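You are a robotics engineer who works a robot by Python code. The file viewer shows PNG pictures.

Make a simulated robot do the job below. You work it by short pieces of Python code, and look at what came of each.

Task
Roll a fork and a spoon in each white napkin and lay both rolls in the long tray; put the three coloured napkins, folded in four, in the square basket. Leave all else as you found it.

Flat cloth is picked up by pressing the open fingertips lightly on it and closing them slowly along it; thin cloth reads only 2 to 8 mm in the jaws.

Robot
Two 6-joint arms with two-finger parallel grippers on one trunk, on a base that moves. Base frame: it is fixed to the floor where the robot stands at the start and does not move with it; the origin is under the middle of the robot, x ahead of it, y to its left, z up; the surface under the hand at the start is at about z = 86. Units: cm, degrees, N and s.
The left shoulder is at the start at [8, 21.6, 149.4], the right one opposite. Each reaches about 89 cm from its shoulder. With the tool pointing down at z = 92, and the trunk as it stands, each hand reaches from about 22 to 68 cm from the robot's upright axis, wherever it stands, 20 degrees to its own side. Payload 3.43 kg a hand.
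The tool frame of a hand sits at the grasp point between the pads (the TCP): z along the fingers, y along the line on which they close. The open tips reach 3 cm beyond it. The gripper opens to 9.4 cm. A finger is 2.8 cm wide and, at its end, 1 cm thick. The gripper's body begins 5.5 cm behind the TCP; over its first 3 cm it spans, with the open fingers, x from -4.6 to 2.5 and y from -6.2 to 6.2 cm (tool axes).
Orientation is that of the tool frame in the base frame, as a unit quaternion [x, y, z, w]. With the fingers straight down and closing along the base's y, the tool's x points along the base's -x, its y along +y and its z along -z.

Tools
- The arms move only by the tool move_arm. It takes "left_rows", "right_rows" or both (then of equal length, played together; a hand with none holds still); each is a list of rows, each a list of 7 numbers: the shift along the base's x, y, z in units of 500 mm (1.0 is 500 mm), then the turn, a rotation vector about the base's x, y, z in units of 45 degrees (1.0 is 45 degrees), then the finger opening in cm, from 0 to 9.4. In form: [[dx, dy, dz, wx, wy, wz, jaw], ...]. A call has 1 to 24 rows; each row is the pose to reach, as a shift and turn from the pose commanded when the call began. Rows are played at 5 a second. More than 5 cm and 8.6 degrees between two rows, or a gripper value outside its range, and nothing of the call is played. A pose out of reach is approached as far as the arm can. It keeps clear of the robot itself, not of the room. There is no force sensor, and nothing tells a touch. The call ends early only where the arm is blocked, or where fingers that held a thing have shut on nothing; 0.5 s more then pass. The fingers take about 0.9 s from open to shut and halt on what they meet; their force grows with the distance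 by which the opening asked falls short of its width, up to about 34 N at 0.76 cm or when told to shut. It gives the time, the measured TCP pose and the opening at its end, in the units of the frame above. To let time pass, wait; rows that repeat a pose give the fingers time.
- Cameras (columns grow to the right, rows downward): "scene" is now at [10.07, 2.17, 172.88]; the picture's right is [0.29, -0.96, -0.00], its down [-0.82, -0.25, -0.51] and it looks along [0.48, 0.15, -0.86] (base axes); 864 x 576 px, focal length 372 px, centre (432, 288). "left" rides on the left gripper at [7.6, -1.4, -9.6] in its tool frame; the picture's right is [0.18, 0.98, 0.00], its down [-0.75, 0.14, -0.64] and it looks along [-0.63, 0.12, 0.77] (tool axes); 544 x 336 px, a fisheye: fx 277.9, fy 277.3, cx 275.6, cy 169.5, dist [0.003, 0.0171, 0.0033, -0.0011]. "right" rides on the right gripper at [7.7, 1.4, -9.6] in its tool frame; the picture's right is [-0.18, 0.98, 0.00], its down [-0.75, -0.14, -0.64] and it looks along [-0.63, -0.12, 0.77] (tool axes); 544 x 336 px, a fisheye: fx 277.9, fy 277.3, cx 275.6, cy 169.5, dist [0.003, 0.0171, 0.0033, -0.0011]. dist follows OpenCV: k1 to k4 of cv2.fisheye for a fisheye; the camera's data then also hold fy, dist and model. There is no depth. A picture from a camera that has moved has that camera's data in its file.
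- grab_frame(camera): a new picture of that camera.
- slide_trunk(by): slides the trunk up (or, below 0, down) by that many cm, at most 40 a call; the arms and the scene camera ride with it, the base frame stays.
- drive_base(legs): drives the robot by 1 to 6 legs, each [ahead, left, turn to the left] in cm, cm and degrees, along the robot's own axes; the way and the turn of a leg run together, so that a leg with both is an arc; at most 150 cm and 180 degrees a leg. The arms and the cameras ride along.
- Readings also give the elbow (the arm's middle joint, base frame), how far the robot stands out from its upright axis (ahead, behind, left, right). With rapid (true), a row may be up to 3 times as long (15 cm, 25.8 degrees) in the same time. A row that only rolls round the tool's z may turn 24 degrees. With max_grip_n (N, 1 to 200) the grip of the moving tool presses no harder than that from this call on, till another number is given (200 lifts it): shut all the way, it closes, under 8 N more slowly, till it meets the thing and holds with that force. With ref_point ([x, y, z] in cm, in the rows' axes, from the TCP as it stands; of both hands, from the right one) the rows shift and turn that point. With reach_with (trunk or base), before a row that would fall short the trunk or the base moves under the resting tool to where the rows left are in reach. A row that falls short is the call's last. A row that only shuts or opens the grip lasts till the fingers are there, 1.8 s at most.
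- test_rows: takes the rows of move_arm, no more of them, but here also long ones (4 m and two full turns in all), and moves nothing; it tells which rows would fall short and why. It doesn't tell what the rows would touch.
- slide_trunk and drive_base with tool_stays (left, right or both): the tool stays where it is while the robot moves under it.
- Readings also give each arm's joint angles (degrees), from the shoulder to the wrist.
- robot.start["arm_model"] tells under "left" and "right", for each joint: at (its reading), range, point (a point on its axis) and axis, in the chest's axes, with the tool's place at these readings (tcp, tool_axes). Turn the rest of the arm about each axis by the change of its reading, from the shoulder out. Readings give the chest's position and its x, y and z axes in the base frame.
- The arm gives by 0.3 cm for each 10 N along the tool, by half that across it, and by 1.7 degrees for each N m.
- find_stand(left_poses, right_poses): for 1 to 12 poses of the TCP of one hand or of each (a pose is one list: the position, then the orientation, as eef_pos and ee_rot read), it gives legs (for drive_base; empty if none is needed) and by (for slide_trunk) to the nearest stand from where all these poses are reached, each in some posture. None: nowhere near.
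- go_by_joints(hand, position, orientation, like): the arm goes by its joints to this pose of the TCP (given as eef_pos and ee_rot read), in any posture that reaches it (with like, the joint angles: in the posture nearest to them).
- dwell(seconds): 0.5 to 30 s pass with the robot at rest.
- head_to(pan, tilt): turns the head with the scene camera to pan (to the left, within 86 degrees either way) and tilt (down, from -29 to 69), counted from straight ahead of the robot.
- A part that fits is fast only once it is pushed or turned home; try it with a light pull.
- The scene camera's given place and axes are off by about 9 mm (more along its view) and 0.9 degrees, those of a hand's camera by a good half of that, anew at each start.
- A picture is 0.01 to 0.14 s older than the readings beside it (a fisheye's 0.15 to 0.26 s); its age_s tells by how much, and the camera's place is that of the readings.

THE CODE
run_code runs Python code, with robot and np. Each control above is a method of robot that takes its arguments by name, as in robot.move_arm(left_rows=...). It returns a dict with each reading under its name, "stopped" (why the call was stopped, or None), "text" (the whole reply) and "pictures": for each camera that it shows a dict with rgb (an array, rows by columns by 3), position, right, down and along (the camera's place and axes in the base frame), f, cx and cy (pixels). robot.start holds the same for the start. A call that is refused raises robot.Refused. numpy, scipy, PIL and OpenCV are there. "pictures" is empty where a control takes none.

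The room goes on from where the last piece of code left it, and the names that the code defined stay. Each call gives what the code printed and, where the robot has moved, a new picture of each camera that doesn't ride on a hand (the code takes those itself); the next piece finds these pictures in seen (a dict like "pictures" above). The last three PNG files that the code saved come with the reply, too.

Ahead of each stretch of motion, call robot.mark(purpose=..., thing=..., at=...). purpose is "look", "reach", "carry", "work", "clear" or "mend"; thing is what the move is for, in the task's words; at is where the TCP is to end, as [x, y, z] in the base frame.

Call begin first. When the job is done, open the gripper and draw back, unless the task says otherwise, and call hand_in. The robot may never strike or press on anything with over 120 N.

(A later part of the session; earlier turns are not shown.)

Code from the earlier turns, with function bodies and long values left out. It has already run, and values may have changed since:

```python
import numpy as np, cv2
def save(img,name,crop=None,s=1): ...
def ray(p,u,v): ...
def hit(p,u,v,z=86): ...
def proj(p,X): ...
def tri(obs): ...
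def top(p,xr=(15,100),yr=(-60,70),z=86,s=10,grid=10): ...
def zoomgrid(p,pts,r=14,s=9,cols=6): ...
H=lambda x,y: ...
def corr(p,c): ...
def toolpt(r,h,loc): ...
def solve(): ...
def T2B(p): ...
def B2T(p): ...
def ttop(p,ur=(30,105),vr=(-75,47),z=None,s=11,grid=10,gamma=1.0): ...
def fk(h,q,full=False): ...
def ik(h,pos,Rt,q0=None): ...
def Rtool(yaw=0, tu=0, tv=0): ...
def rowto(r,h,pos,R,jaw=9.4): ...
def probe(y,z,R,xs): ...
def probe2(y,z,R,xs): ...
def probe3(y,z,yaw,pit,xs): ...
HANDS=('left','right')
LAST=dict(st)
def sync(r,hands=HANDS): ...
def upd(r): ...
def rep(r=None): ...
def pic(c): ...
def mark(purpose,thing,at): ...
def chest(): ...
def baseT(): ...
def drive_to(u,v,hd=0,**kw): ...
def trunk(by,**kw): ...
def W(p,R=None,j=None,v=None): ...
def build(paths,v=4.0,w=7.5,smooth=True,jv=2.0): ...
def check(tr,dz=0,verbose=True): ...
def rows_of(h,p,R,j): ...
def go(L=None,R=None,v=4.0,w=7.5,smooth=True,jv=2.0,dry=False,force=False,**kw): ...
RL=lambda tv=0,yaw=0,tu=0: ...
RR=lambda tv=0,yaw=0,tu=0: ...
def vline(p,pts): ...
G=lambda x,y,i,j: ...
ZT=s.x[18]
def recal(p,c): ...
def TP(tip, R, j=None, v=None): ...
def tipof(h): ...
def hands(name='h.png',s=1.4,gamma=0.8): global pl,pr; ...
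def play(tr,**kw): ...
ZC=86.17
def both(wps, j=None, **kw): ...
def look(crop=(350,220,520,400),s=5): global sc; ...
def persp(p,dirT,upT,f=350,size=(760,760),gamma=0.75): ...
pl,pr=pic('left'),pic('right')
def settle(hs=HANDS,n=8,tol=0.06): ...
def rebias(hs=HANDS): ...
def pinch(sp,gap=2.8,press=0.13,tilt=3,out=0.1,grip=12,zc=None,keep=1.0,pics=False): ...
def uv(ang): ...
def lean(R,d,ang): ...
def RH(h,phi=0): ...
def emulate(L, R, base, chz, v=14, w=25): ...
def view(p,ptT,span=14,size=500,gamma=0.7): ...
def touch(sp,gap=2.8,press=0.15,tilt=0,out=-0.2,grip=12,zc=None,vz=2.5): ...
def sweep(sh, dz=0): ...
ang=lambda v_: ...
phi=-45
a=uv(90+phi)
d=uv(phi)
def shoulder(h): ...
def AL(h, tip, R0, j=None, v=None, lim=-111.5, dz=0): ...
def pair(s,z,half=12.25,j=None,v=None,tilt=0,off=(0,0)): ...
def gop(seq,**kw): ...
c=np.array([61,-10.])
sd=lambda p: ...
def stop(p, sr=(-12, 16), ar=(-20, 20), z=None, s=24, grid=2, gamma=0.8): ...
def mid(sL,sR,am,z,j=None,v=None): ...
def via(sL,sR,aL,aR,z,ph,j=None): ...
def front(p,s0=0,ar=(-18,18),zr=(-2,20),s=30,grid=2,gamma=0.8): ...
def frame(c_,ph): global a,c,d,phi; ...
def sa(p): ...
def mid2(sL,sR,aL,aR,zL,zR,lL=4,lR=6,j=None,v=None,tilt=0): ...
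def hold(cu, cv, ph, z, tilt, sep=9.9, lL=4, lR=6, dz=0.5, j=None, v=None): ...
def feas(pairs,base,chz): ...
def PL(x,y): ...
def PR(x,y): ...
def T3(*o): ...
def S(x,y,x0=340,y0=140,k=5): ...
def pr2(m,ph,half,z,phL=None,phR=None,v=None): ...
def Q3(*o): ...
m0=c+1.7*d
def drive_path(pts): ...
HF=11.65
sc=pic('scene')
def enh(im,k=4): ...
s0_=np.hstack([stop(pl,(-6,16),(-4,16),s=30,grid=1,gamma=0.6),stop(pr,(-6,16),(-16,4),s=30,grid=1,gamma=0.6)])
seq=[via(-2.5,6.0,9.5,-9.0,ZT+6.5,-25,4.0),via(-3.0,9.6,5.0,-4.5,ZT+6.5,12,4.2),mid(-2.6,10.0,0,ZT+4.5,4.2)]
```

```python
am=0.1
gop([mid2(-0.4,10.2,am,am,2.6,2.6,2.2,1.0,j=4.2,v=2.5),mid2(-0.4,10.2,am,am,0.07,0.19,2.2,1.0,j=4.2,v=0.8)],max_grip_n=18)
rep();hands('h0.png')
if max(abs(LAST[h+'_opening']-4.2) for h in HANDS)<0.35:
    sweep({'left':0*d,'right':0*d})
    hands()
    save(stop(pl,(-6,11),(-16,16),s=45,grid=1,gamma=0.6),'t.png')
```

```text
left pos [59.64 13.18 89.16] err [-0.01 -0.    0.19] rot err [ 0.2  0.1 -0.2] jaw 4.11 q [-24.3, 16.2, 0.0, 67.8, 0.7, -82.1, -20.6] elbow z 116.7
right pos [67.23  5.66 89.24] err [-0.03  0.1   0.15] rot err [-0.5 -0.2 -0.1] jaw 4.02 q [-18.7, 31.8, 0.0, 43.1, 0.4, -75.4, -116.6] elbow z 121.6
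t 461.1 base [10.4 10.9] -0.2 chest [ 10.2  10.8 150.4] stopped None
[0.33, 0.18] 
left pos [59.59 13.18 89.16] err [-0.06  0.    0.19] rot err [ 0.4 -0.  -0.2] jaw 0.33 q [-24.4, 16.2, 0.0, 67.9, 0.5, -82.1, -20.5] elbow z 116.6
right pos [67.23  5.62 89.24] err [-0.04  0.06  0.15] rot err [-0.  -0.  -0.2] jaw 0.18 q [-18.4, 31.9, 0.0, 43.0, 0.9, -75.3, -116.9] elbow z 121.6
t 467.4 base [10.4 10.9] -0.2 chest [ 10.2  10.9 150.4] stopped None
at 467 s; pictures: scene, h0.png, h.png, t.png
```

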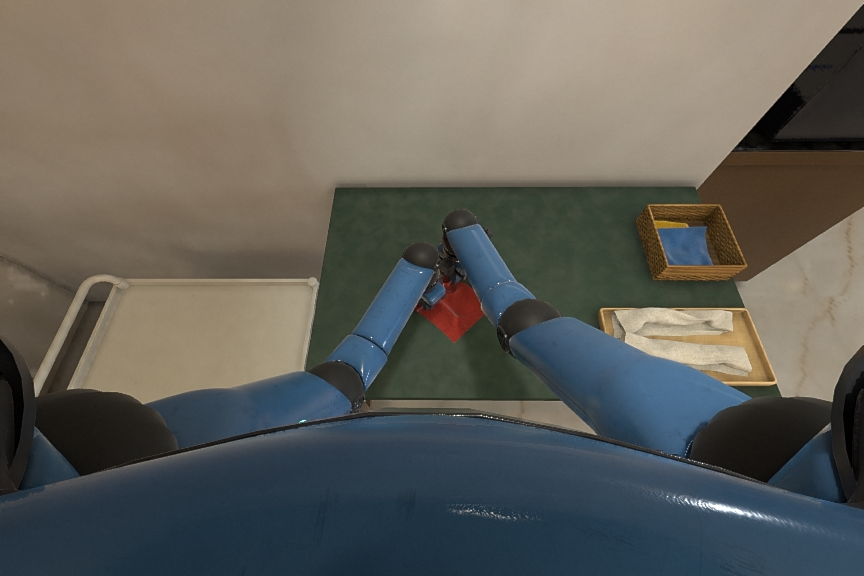

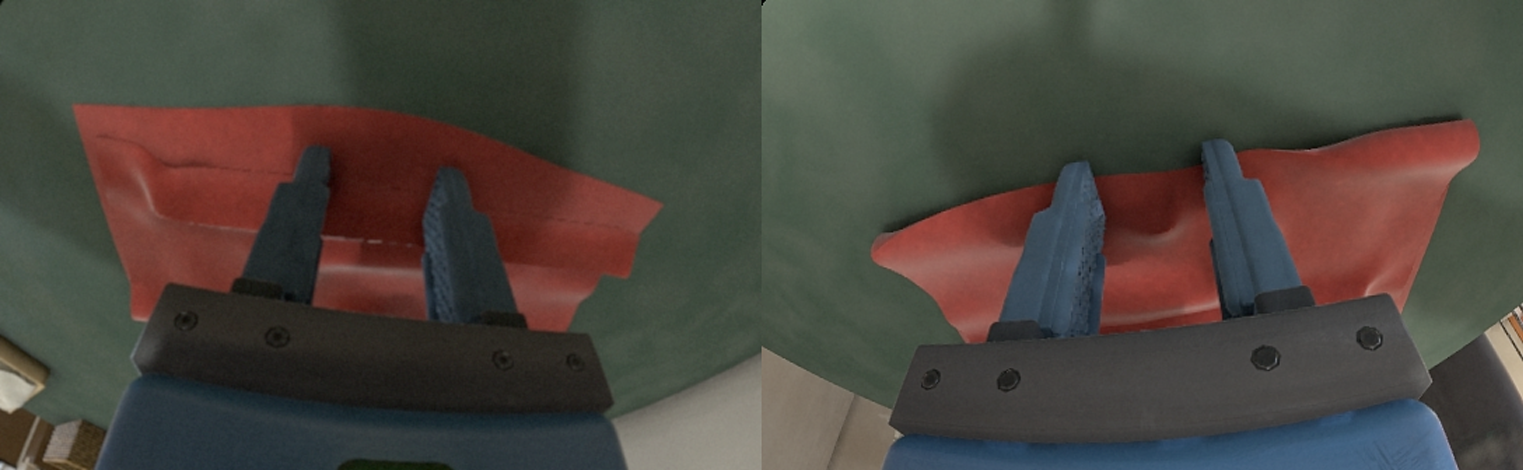

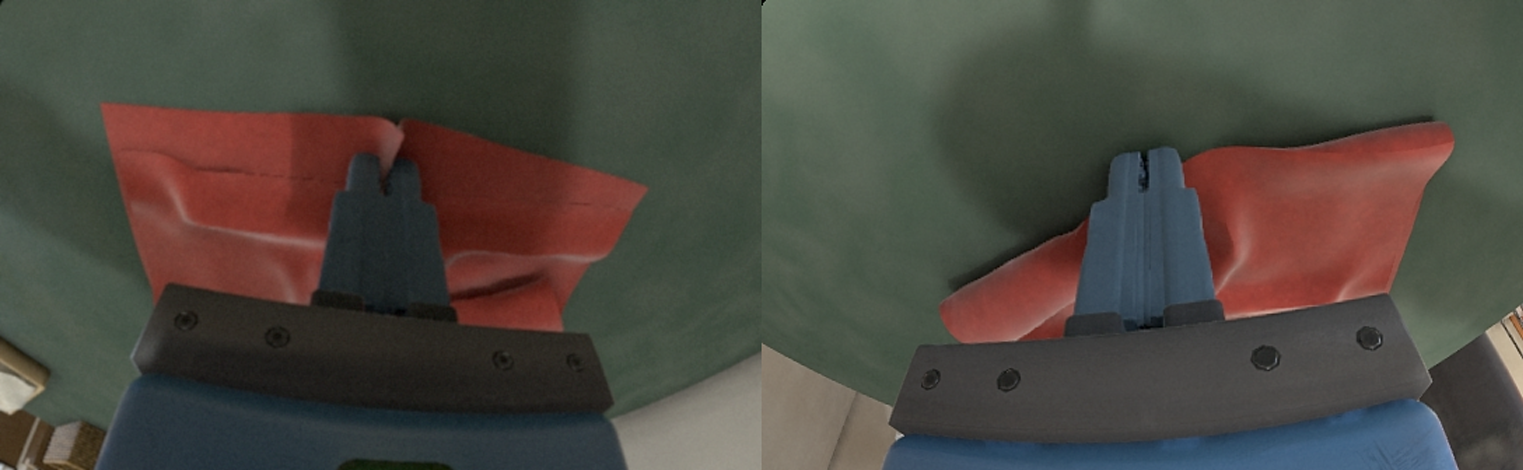

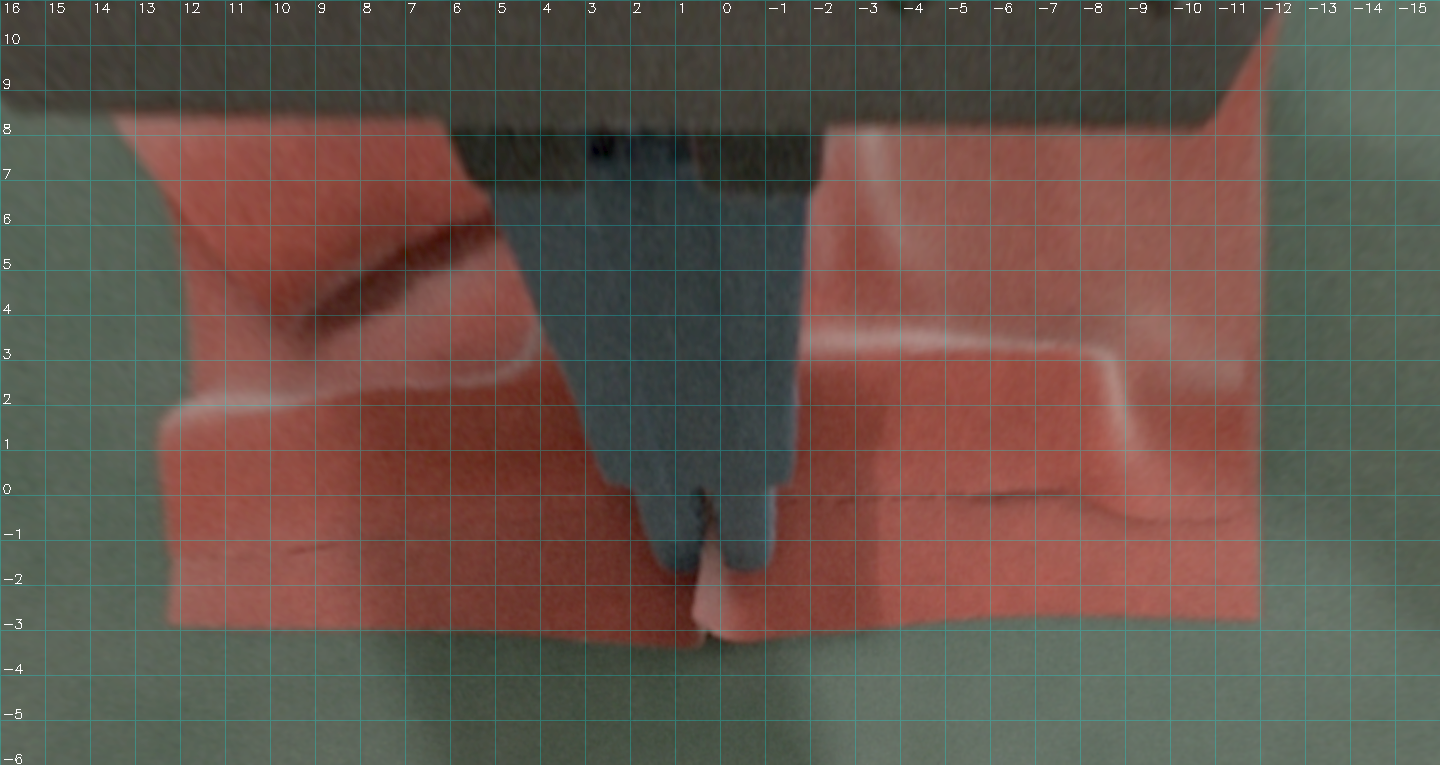

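```python
rep()
print(m0,c,phi)
```

```text
left pos [59.59 13.18 89.16] err [-0.06  0.    0.19] rot err [ 0.4 -0.  -0.2] jaw 0.33 q [-24.4, 16.2, 0.0, 67.9, 0.5, -82.1, -20.5] elbow z 116.6
right pos [67.23  5.62 89.24] err [-0.04  0.06  0.15] rot err [-0.  -0.  -0.2] jaw 0.18 q [-18.4, 31.9, 0.0, 43.0, 0.9, -75.3, -116.9] elbow z 121.6
t 467.4 base [10.4 10.9] -0.2 chest [ 10.2  10.9 150.4] stopped None
[ 65.59099026 -15.52738636] [59.94142136 12.74142136] -45
at 467 s; pictures: none, as the robot has not moved
```

```python
print(c,phi,m0)
m0=c+4.9*d+0.1*a
print(m0)
kb=dict(sep=10.6,lL=3.0,lR=2.5,dz=0)
print(hold(*m0,phi,3.8,0,v=1.5,**kb))
look((330,200,560,420),4)
```

```text
[59.94142136 12.74142136] -45 [ 65.59099026 -15.52738636]
[63.47695526  9.34730881]
((array([59.61826799, 13.20599608, 92.69927165]), Rotation.from_matrix(array([[-7.06137716e-01,  7.07106781e-01,  3.70071096e-02],
                            [ 7.06137716e-01,  7.07106781e-01, -3.70071096e-02],
                            [-5.23359562e-02,  3.46944695e-18, -9.98629535e-01]])), None, 1.5), (array([67.3171519 ,  5.50711217, 92.70052771]), Rotation.from_matrix(array([[ 7.06433772e-01, -7.07106781e-01, -3.08435646e-02],
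                            [-7.06433772e-01, -7.07106781e-01,  3.08435646e-02],
                            [-4.36193874e-02,  1.21430643e-17, -9.99048222e-01]])), None, 1.5))
at 467 s; pictures: h.png, s.png
```

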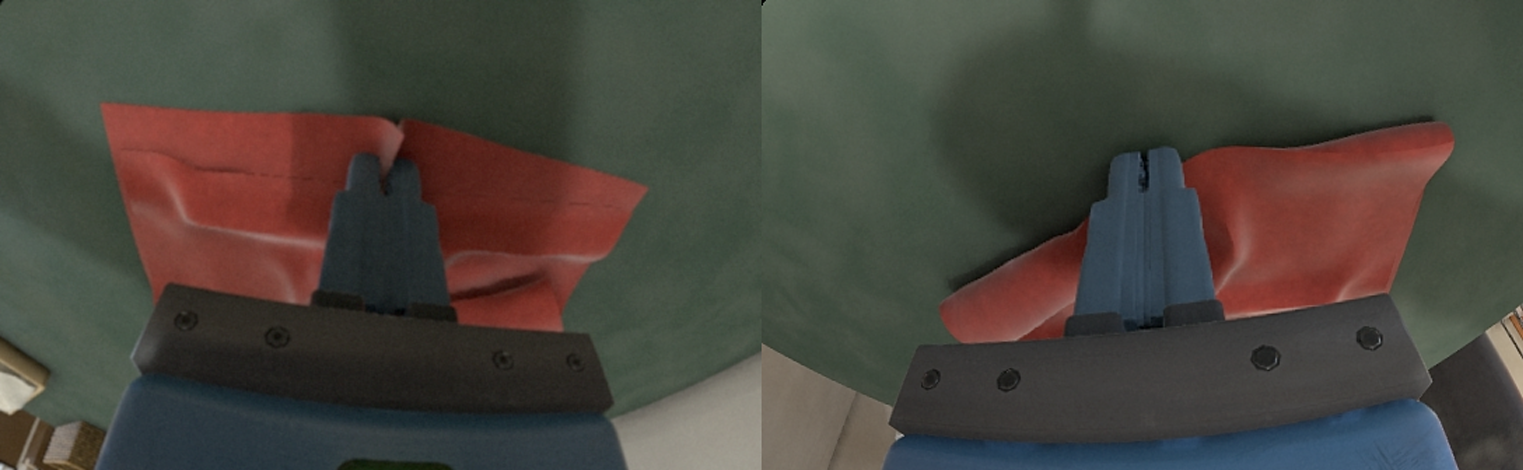

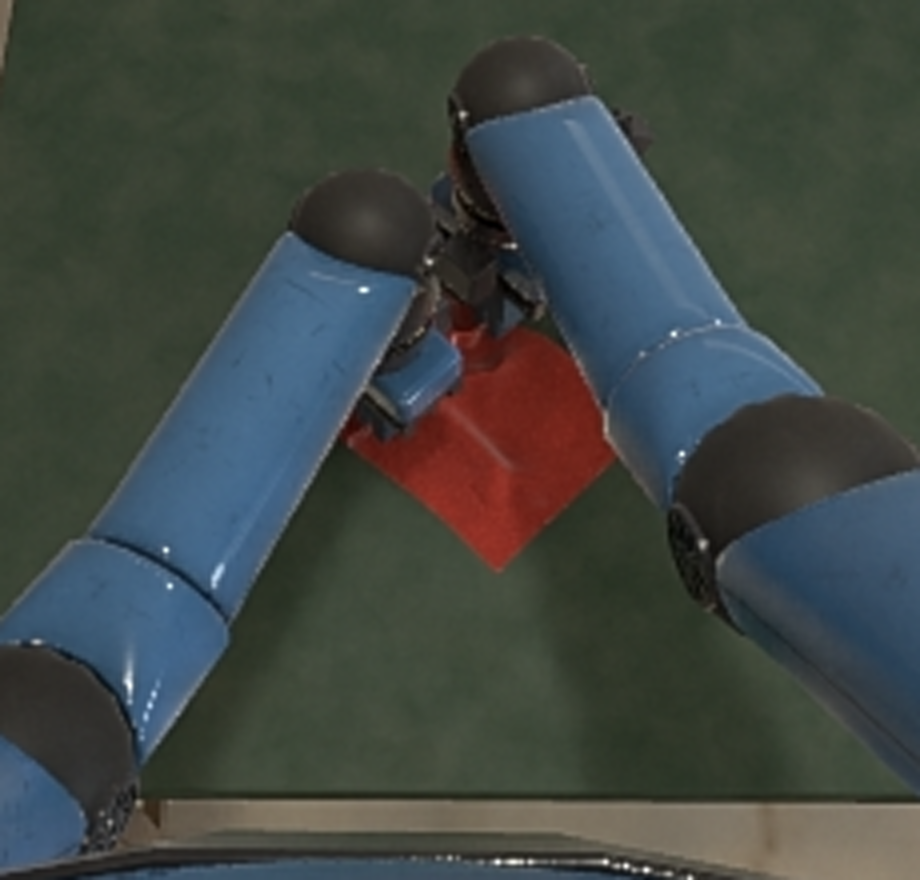

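```python
mark('work','red napkin',[*m0,ZT+18])
gop([hold(*m0,phi,3.8,0,v=1.5,**kb)])
look((330,200,560,420),4)
```

```text
at 469 s; pictures: scene, h.png, s.png
```

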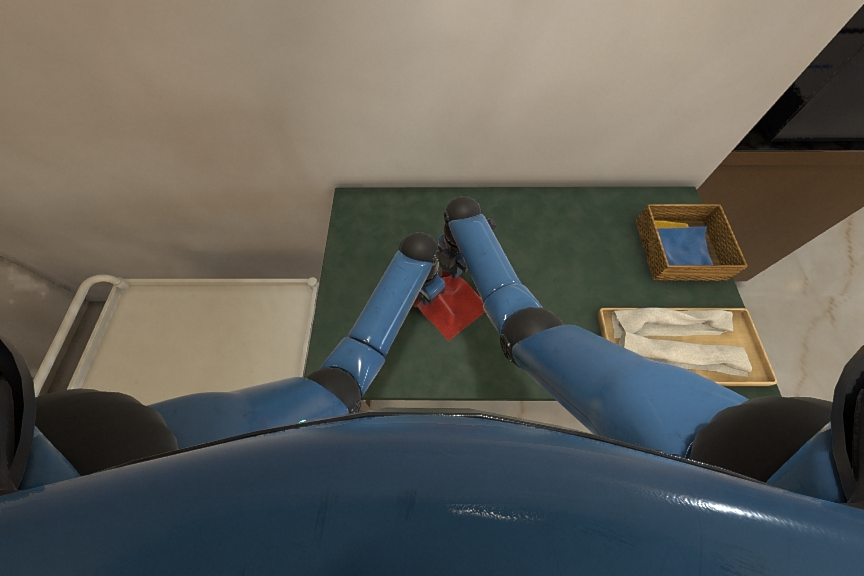

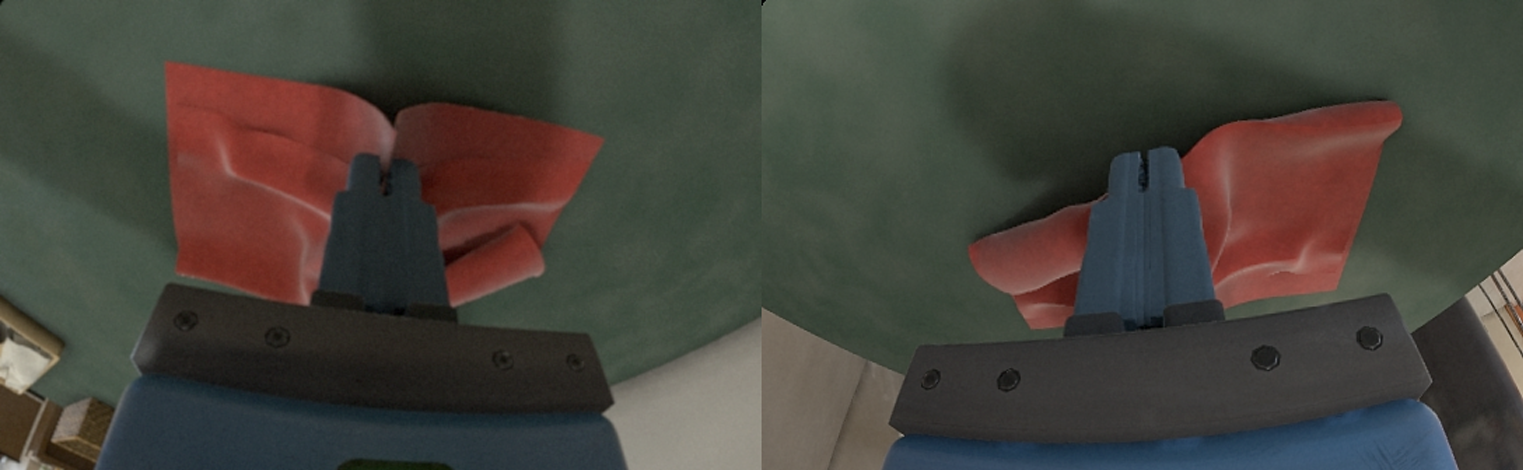

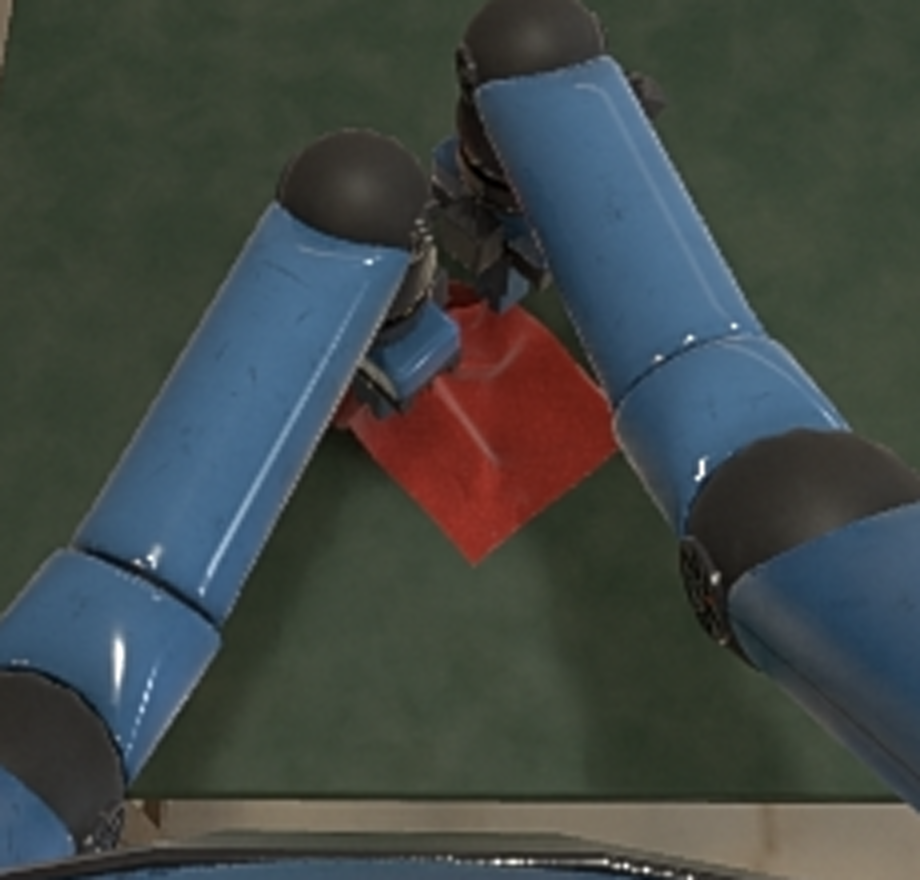

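```python
gop([hold(*m0,phi,9,-2,v=2,**kb),hold(*m0,phi,15,-8,v=2,**kb)])
rep()
look((330,160,560,380),4)
```

```text
left pos [ 59.22  12.95 103.98] err [-0.1   0.04  0.11] rot err [ 0.4  0.1 -0.2] jaw 0.33 q [-28.2, 14.2, 0.0, 97.1, -7.3, -106.2, -19.2] elbow z 116.2
right pos [ 66.97   5.29 103.9 ] err [-0.05  0.07  0.03] rot err [-0.5  0.1 -0.3] jaw 0.18 q [-16.3, 23.6, 0.0, 83.0, 5.7, -100.9, -117.5] elbow z 118.7
t 470.2 base [10.4 10.9] -0.2 chest [ 10.2  10.8 150.4] stopped None
at 471 s; pictures: scene, h.png, s.png
```

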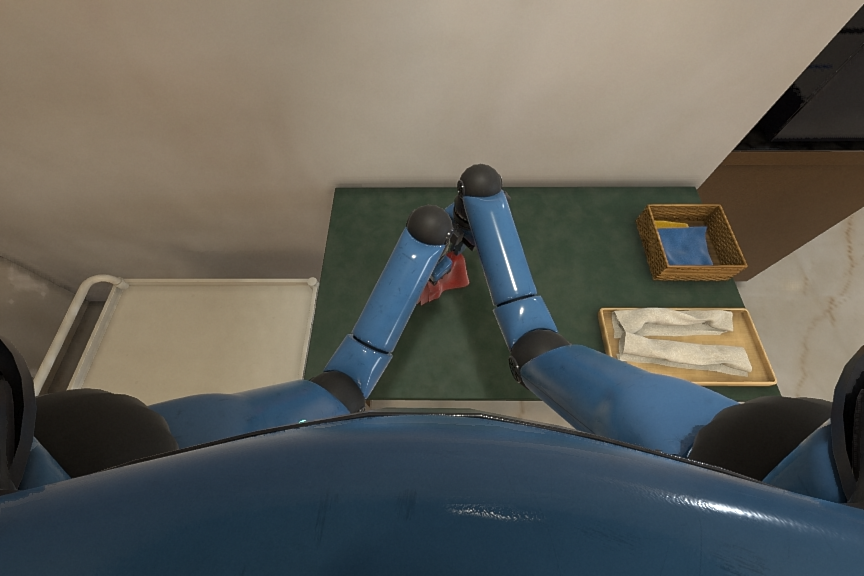

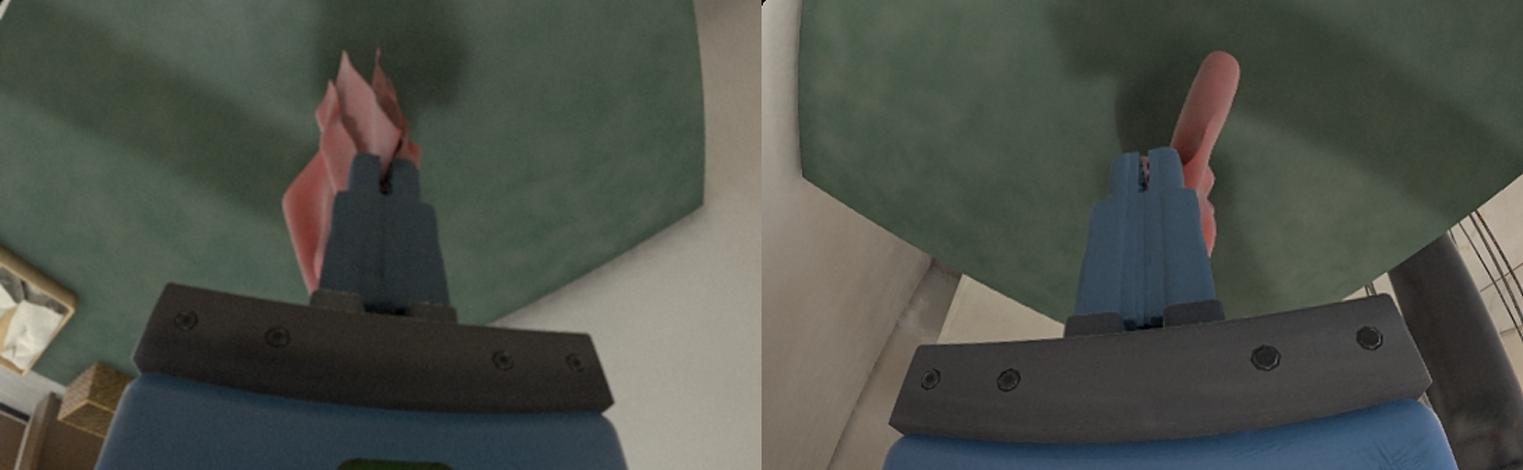

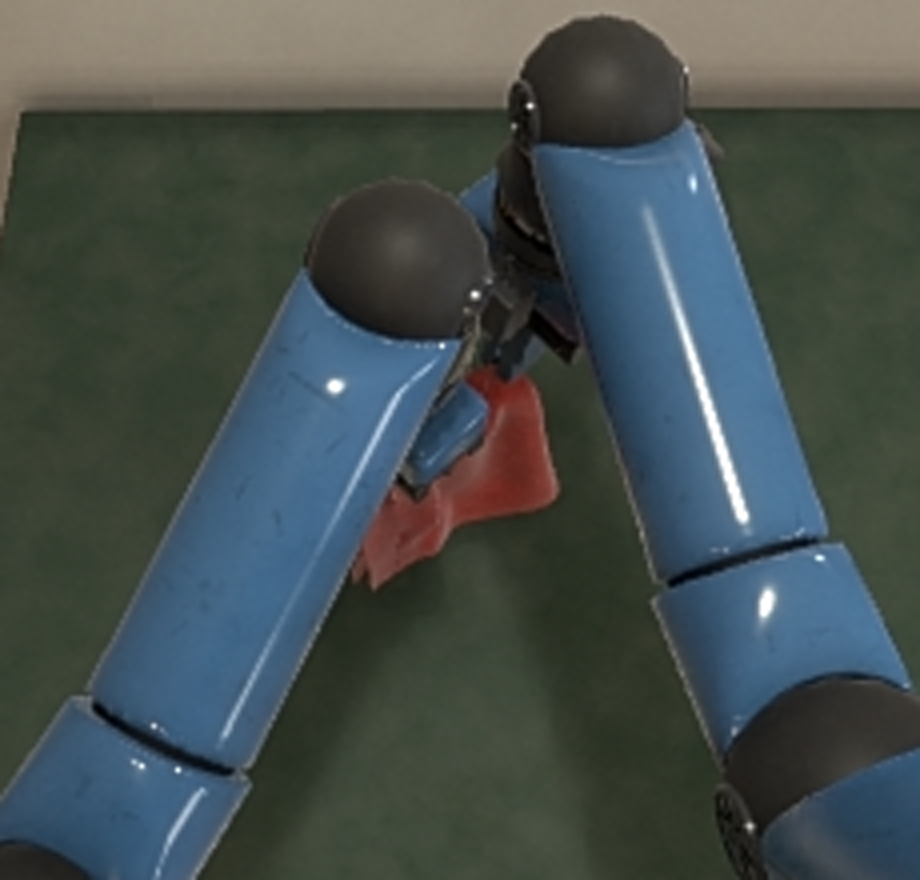

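```python
from PIL import Image
A=pl['rgb'][10:240,170:370];B=pr['rgb'][10:240,200:400]
save(255*(np.hstack([A,B])/255.)**0.7,'z.png',s=4)
```

```text
at 471 s; pictures: z.png
```

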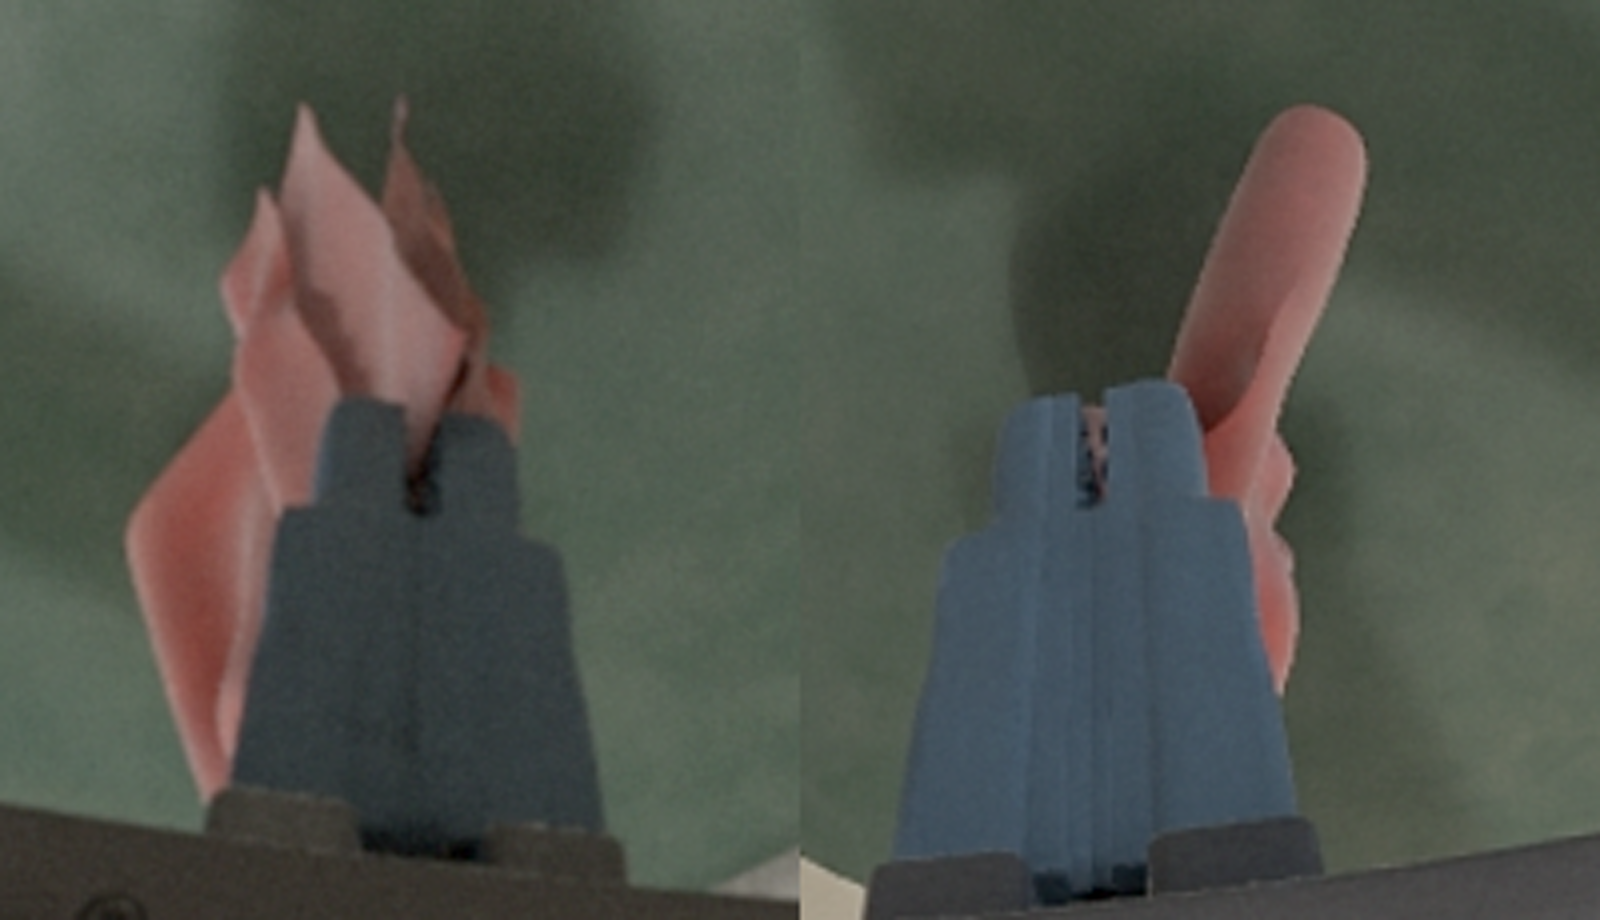

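```python
def lz(px,py): return (170+px/4,10+py/4)
def rz(px,py): return (200+(px-800)/4,10+py/4)
for nm,p,q in [('L -a free',pl,lz(303,100)),('L -a top edge',pl,lz(265,188)),('L -a crease',pl,lz(130,540)),('L +a free',pl,lz(402,95)),('L +a bit',pl,lz(520,372)),('R crease',pr,rz(1310,105))]:
    print(nm,[ (z,sa(B2T(hit(p,q[0],q[1],ZT+z)))) for z in (0.5,2,4)])
```

```text
L -a free [(0.5, array([-1.5, -0.9])), (2, array([-1.93, -1.01])), (4, array([-2.5 , -1.16]))]
L -a top edge [(0.5, array([ 0.95, -1.54])), (2, array([ 0.38, -1.62])), (4, array([-0.37, -1.72]))]
L -a crease [(0.5, array([12.69, -4.61])), (2, array([11.47, -4.52])), (4, array([ 9.85, -4.39]))]
L +a free [(0.5, array([-1.92,  1.48])), (2, array([-2.33,  1.24])), (4, array([-2.87,  0.92]))]
L +a bit [(0.5, array([5.69, 6.25])), (2, array([4.86, 5.74])), (4, array([3.76, 5.07]))]
R crease [(0.5, array([10.52, -3.16])), (2, array([10.95, -3.14])), (4, array([11.53, -3.11]))]
at 471 s; pictures: none, as the robot has not moved
```

```python
def P3(s_,a_,z): return T2B([*(c+s_*d+a_*a),ZT+z])
ims=[]
for p in (pl,pr):
    im=cv2.resize((255*(p['rgb']/255.)**0.7).astype(np.uint8),None,fx=2.6,fy=2.6,interpolation=cv2.INTER_CUBIC)
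    for s_ in (-2,0,2,4,6,8,10,12):
        for a_ in (-4,-2,0,2,4,6):
            q=proj(p,P3(s_,a_,2))*2.6
            cv2.circle(im,(int(q[0]),int(q[1])),2,(255,255,0),-1)
            if a_==6 or s_ in(-2,12): cv2.putText(im,f'{s_},{a_}',(int(q[0])+2,int(q[1])-2),0,0.33,(255,255,255),1)
    ims.append(im[0:700,400:1100])
save(np.hstack(ims),'z.png',s=1.1)
```

```text
at 471 s; pictures: z.png
```

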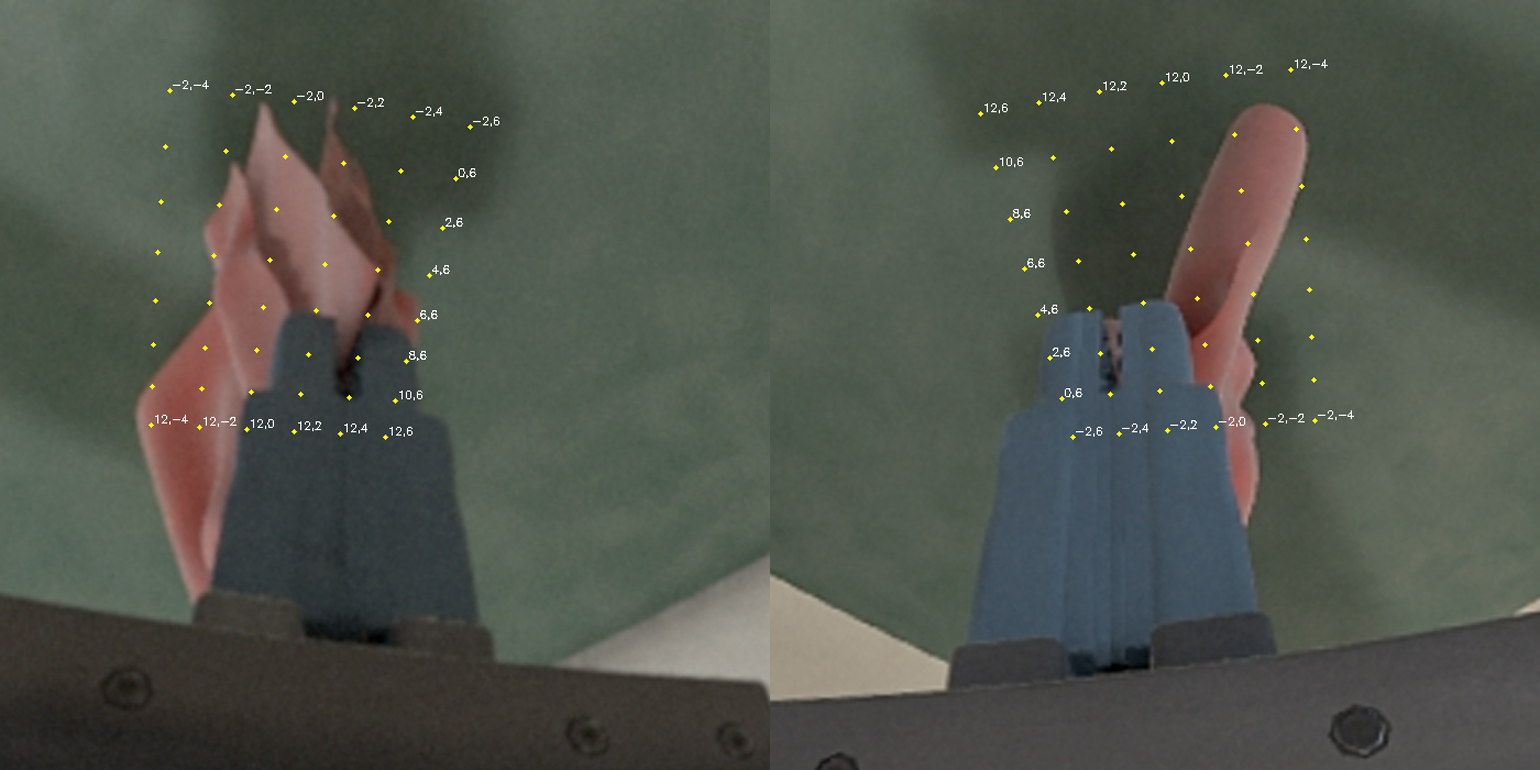

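```python
bu,bv,_=baseT()
mark('carry','red napkin',[bu+50.5,bv-3.0,ZT+24])
gop([hold(bu+50.5,bv-3.0,-58,21.0,-12,v=3,**kb)])
rep()
look((330,120,560,340),4)
```

```text
left pos [ 57.28  12.17 109.86] err [-0.03  0.03  0.03] rot err [ 0.1  0.1 -0. ] jaw 0.3 q [-31.5, 13.5, 0.0, 108.9, -10.4, -114.0, -31.4] elbow z 116.0
right pos [ 63.05   2.92 109.9 ] err [-0.03  0.01  0.06] rot err [-0.2  0.2 -0.4] jaw 0.18 q [-14.8, 16.8, 0.0, 104.2, 6.2, -110.4, -104.8] elbow z 116.8
t 472.3 base [10.4 10.9] -0.2 chest [ 10.3  10.9 150.4] stopped None
at 473 s; pictures: scene, h.png, s.png
```

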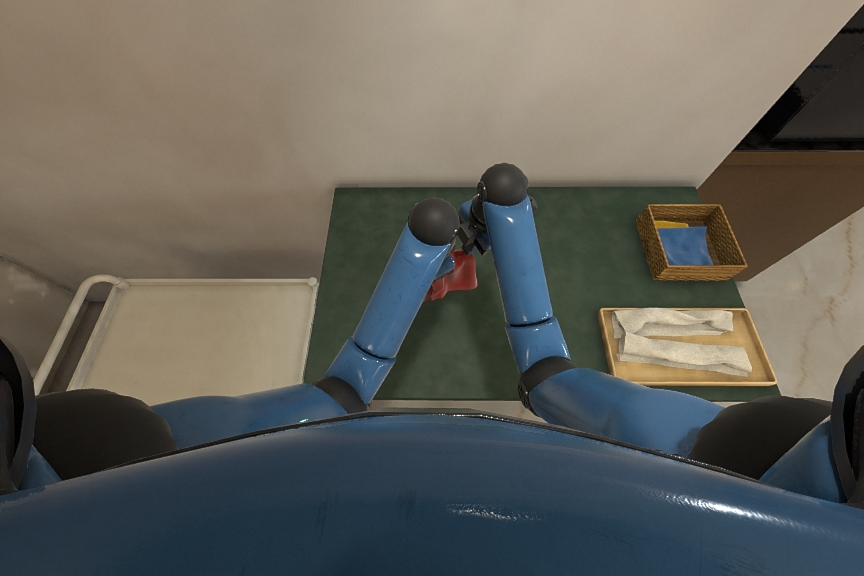

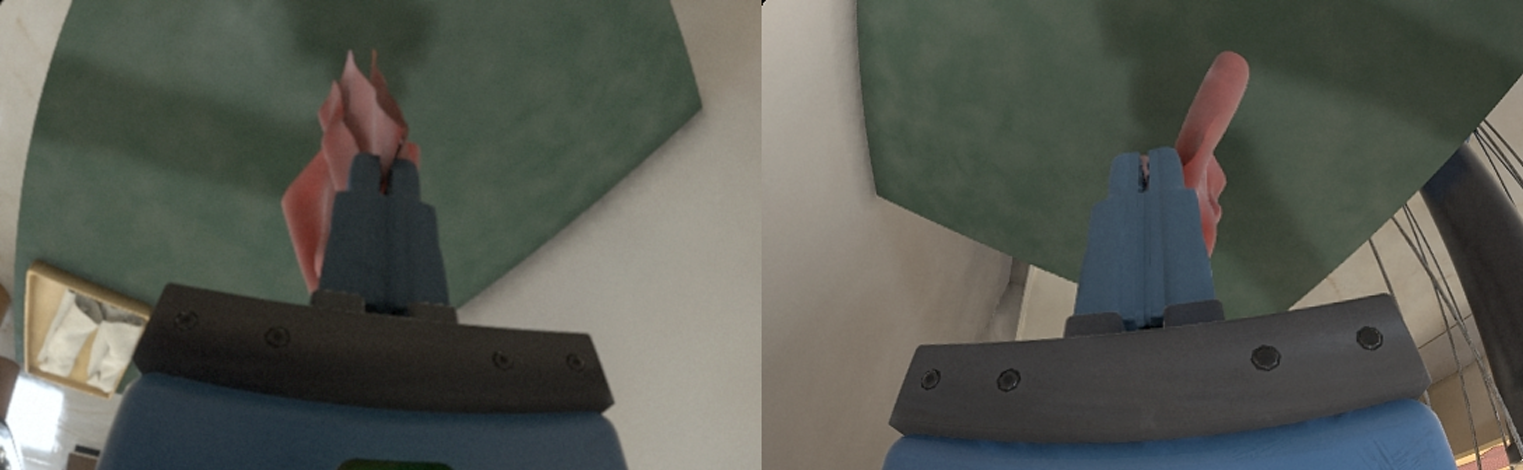

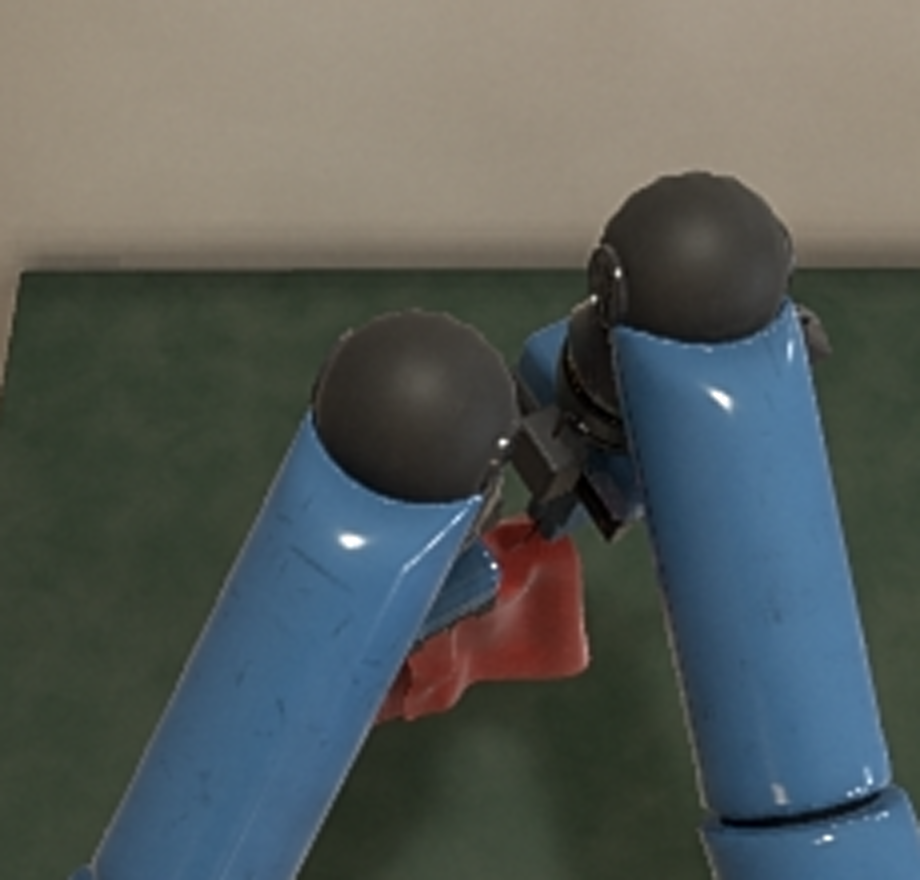

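```python
cu,cv=bu+50.5,bv-3.0
mark('look','red napkin',[cu,cv,ZT+23])
print(gop([hold(cu,cv,-58,20.0,18,v=3,**kb)],dry=True))
```

```text
left rows 6 ik err 2.91 at 5 qmin [ -29.   15.    0.   94.   -5. -115.  -31.] qmax [ -18.   19.    0.  107.   19. -115.  -30.] elbow z 116.3
right rows 6 ik err 4.25 at 5 qmin [ -19.   20.    0.   68.   -2. -115. -105.] qmax [ -15.   35.    0.  100.    5. -114. -104.] elbow z 117.5
left hand would fall short: row 2, 3, 4, 5, 6 (row 2: joint 5 at its end (1 is at the shoulder); short by 0.2 cm and 6.0 degrees; no clear posture reaches the last pose from here; it does with the base -7.1 cm ahead and 7.1 to the left; it does with the tool turned by [1.0, -14.0, 4.0] degrees about the base axes; with reach_with the robot looks for a place from which the rows are in reach)
right hand would fall short: row 3, 4, 5, 6 (row 3: joint 5 at its end (1 is at the shoulder); short by 0.3 cm and 7.0 degrees; no clear posture reaches the last pose from here; it does with the base 0.0 cm ahead and 45.0 to the left; it does with the tool turned by [22.0, -21.0, -1.0] degrees about the base axes; with reach_with the robot looks for a place from which the rows are in reach)
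{'left': (array([[ 57.52564377,  12.27806118, 109.65361065],
       [ 57.74453357,  12.41483871, 109.47341701],
       [ 57.96342337,  12.55161624, 109.29322336],
       [ 58.18231318,  12.68839377, 109.11302972],
       [ 58.40120298,  12.8251713 , 108.93283607],
       [ 58.62009278,  12.96194882, 108.75264243]]), Rotation.from_matrix(array([[[-0.52378405,  0.84172687,  0.13094326],
                             [ 0.85026578,  0.52596933,  0.020109  ],
                             [-0.05194585,  0.12186934, -0.9911859 ]],
                     
                            [[-0.52764407,  0.84753149,  0.05728972],
                             [ 0.84785377,  0.52959645, -0.02591484],
                             [-0.05230407,  0.0348995 , -0.9980212 ]],
                     
                            [[-0.53151588,  0.84688588, -0.01658875],
                             [ 0.8454344 ,  0.52919303, -0.07207923],
                             [-0.05226423, -0.05233596, -0.99726095]],
                     
                            [[-0.53537   ,  0.83979495, -0.0901299 ],
                             [ 0.84302607,  0.52476213, -0.11803284],
                             [-0.05182663, -0.1391731 , -0.98891094]],
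                     
                            [[-0.53917712,  0.82631268, -0.16277404],
                             [ 0.84064712,  0.51633747, -0.16342594],
                             [-0.05099459, -0.22495105, -0.97303472]],
                     
                            [[-0.54290826,  0.80654167, -0.2339683 ],
                             [ 0.83831565,  0.50398317, -0.20791305],
                             [-0.04977445, -0.30901699, -0.94975313]]])), array([0., 0., 0., 0., 0., 0.])), 'right': (array([[ 63.29520403,   3.04454608, 109.6548336 ],
       [ 63.51418561,   3.18138096, 109.47463428],
       [ 63.73316718,   3.31821583, 109.29443496],
       [ 63.95214875,   3.4550507 , 109.11423565],
       [ 64.17113033,   3.59188558, 108.93403633],
       [ 64.3901119 ,   3.72872045, 108.75383701]]), Rotation.from_matrix(array([[[ 0.53392301, -0.84172687,  0.08013794],
                             [-0.84442396, -0.52596933,  0.10151078],
                             [-0.04329426, -0.12186934, -0.99160147]],
                     
                            [[ 0.53070588, -0.84753149,  0.00645353],
                             [-0.84643425, -0.52959645,  0.05546765],
                             [-0.04359282, -0.0348995 , -0.99843963]],
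                     
                            [[ 0.52747892, -0.84688588, -0.06745592],
                             [-0.84845068, -0.52919303,  0.0092839 ],
                             [-0.04355961,  0.05233596, -0.99767906]],
                     
                            [[ 0.5242667 , -0.83979495, -0.1410279 ],
                             [-0.85045789, -0.52476213, -0.03668897],
                             [-0.04319489,  0.1391731 , -0.98932555]],
                     
                            [[ 0.52109366, -0.82631268, -0.2137025 ],
                             [-0.85244063, -0.51633747, -0.0821011 ],
                             [-0.04250143,  0.22495105, -0.97344268]],
                     
                            [[ 0.51798395, -0.80654167, -0.2849266 ],
                             [-0.85438379, -0.50398317, -0.12660686],
                             [-0.0414845 ,  0.30901699, -0.95015132]]])), array([0., 0., 0., 0., 0., 0.]))}
at 473 s; pictures: scene
```

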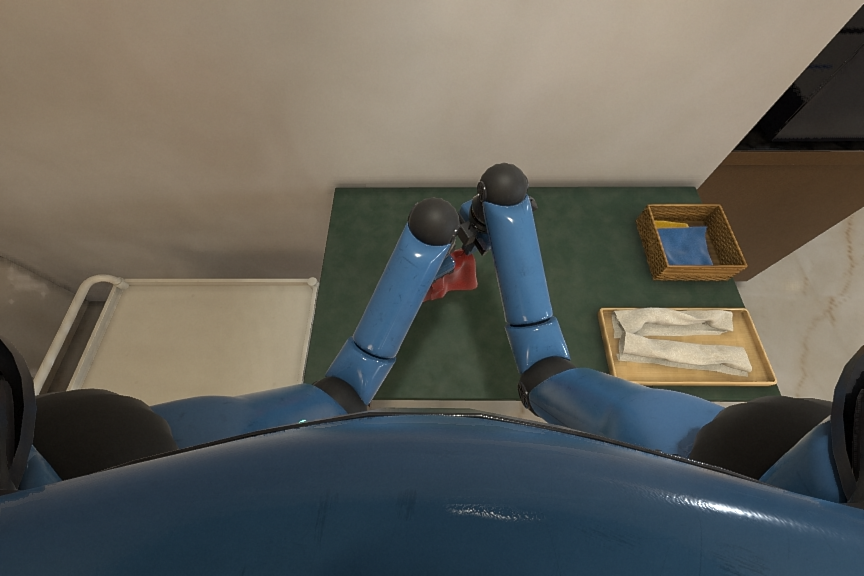

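```python
sc=pic('scene')
save(ttop(sc,(60,104),(-76,-38),z=ZT+7.7,s=20,grid=2),'a.png')
print('table far edge',B2T(hit(sc,600,187,ZT)),B2T(hit(sc,690,187,ZT)))
print({k:v for k,v in robot.start.items() if k not in('pictures','arm_model','text')})
```

```text
table far edge [ 99.87209921 -40.16484271  85.90338305] [ 99.75609527 -67.73611558  85.90338305]
{'stopped': None, 'time': 0.0, 'left_eef_pos': [53.29, 35.09, 98.46], 'left_ee_rot': [0.0, 1.0, 0.0, 0.0], 'left_opening': 9.39, 'left_joint angles': [16.6, 19.1, 0.0, 82.2, 0.0, -101.4, -16.6], 'left_elbow': [22.7, 26.0, 116.4], 'right_eef_pos': [59.91, -24.18, 109.77], 'right_ee_rot': [-0.001, 1.0, 0.0, 0.001], 'right_opening': 9.39, 'right_joint angles': [2.9, 30.6, 0.0, 84.7, 0.0, -115.2, -2.9], 'right_elbow': [29.6, -22.7, 120.1], 'trunk travel left (down, up)': [-82.5, 1.5], 'robot x, y, heading': [-0.3, -0.2, -0.1], 'stands out': [64.0, 33.0, 41.0, 30.0], 'chest position': [0.04, -0.0, 149.38], 'chest axes': [[1.0, 0.0, -0.0003], [0.0, 1.0, 0.0], [0.0003, 0.0, 1.0]], 'head pan, tilt': [17.1, 59.7]}
at 473 s; pictures: a.png
```

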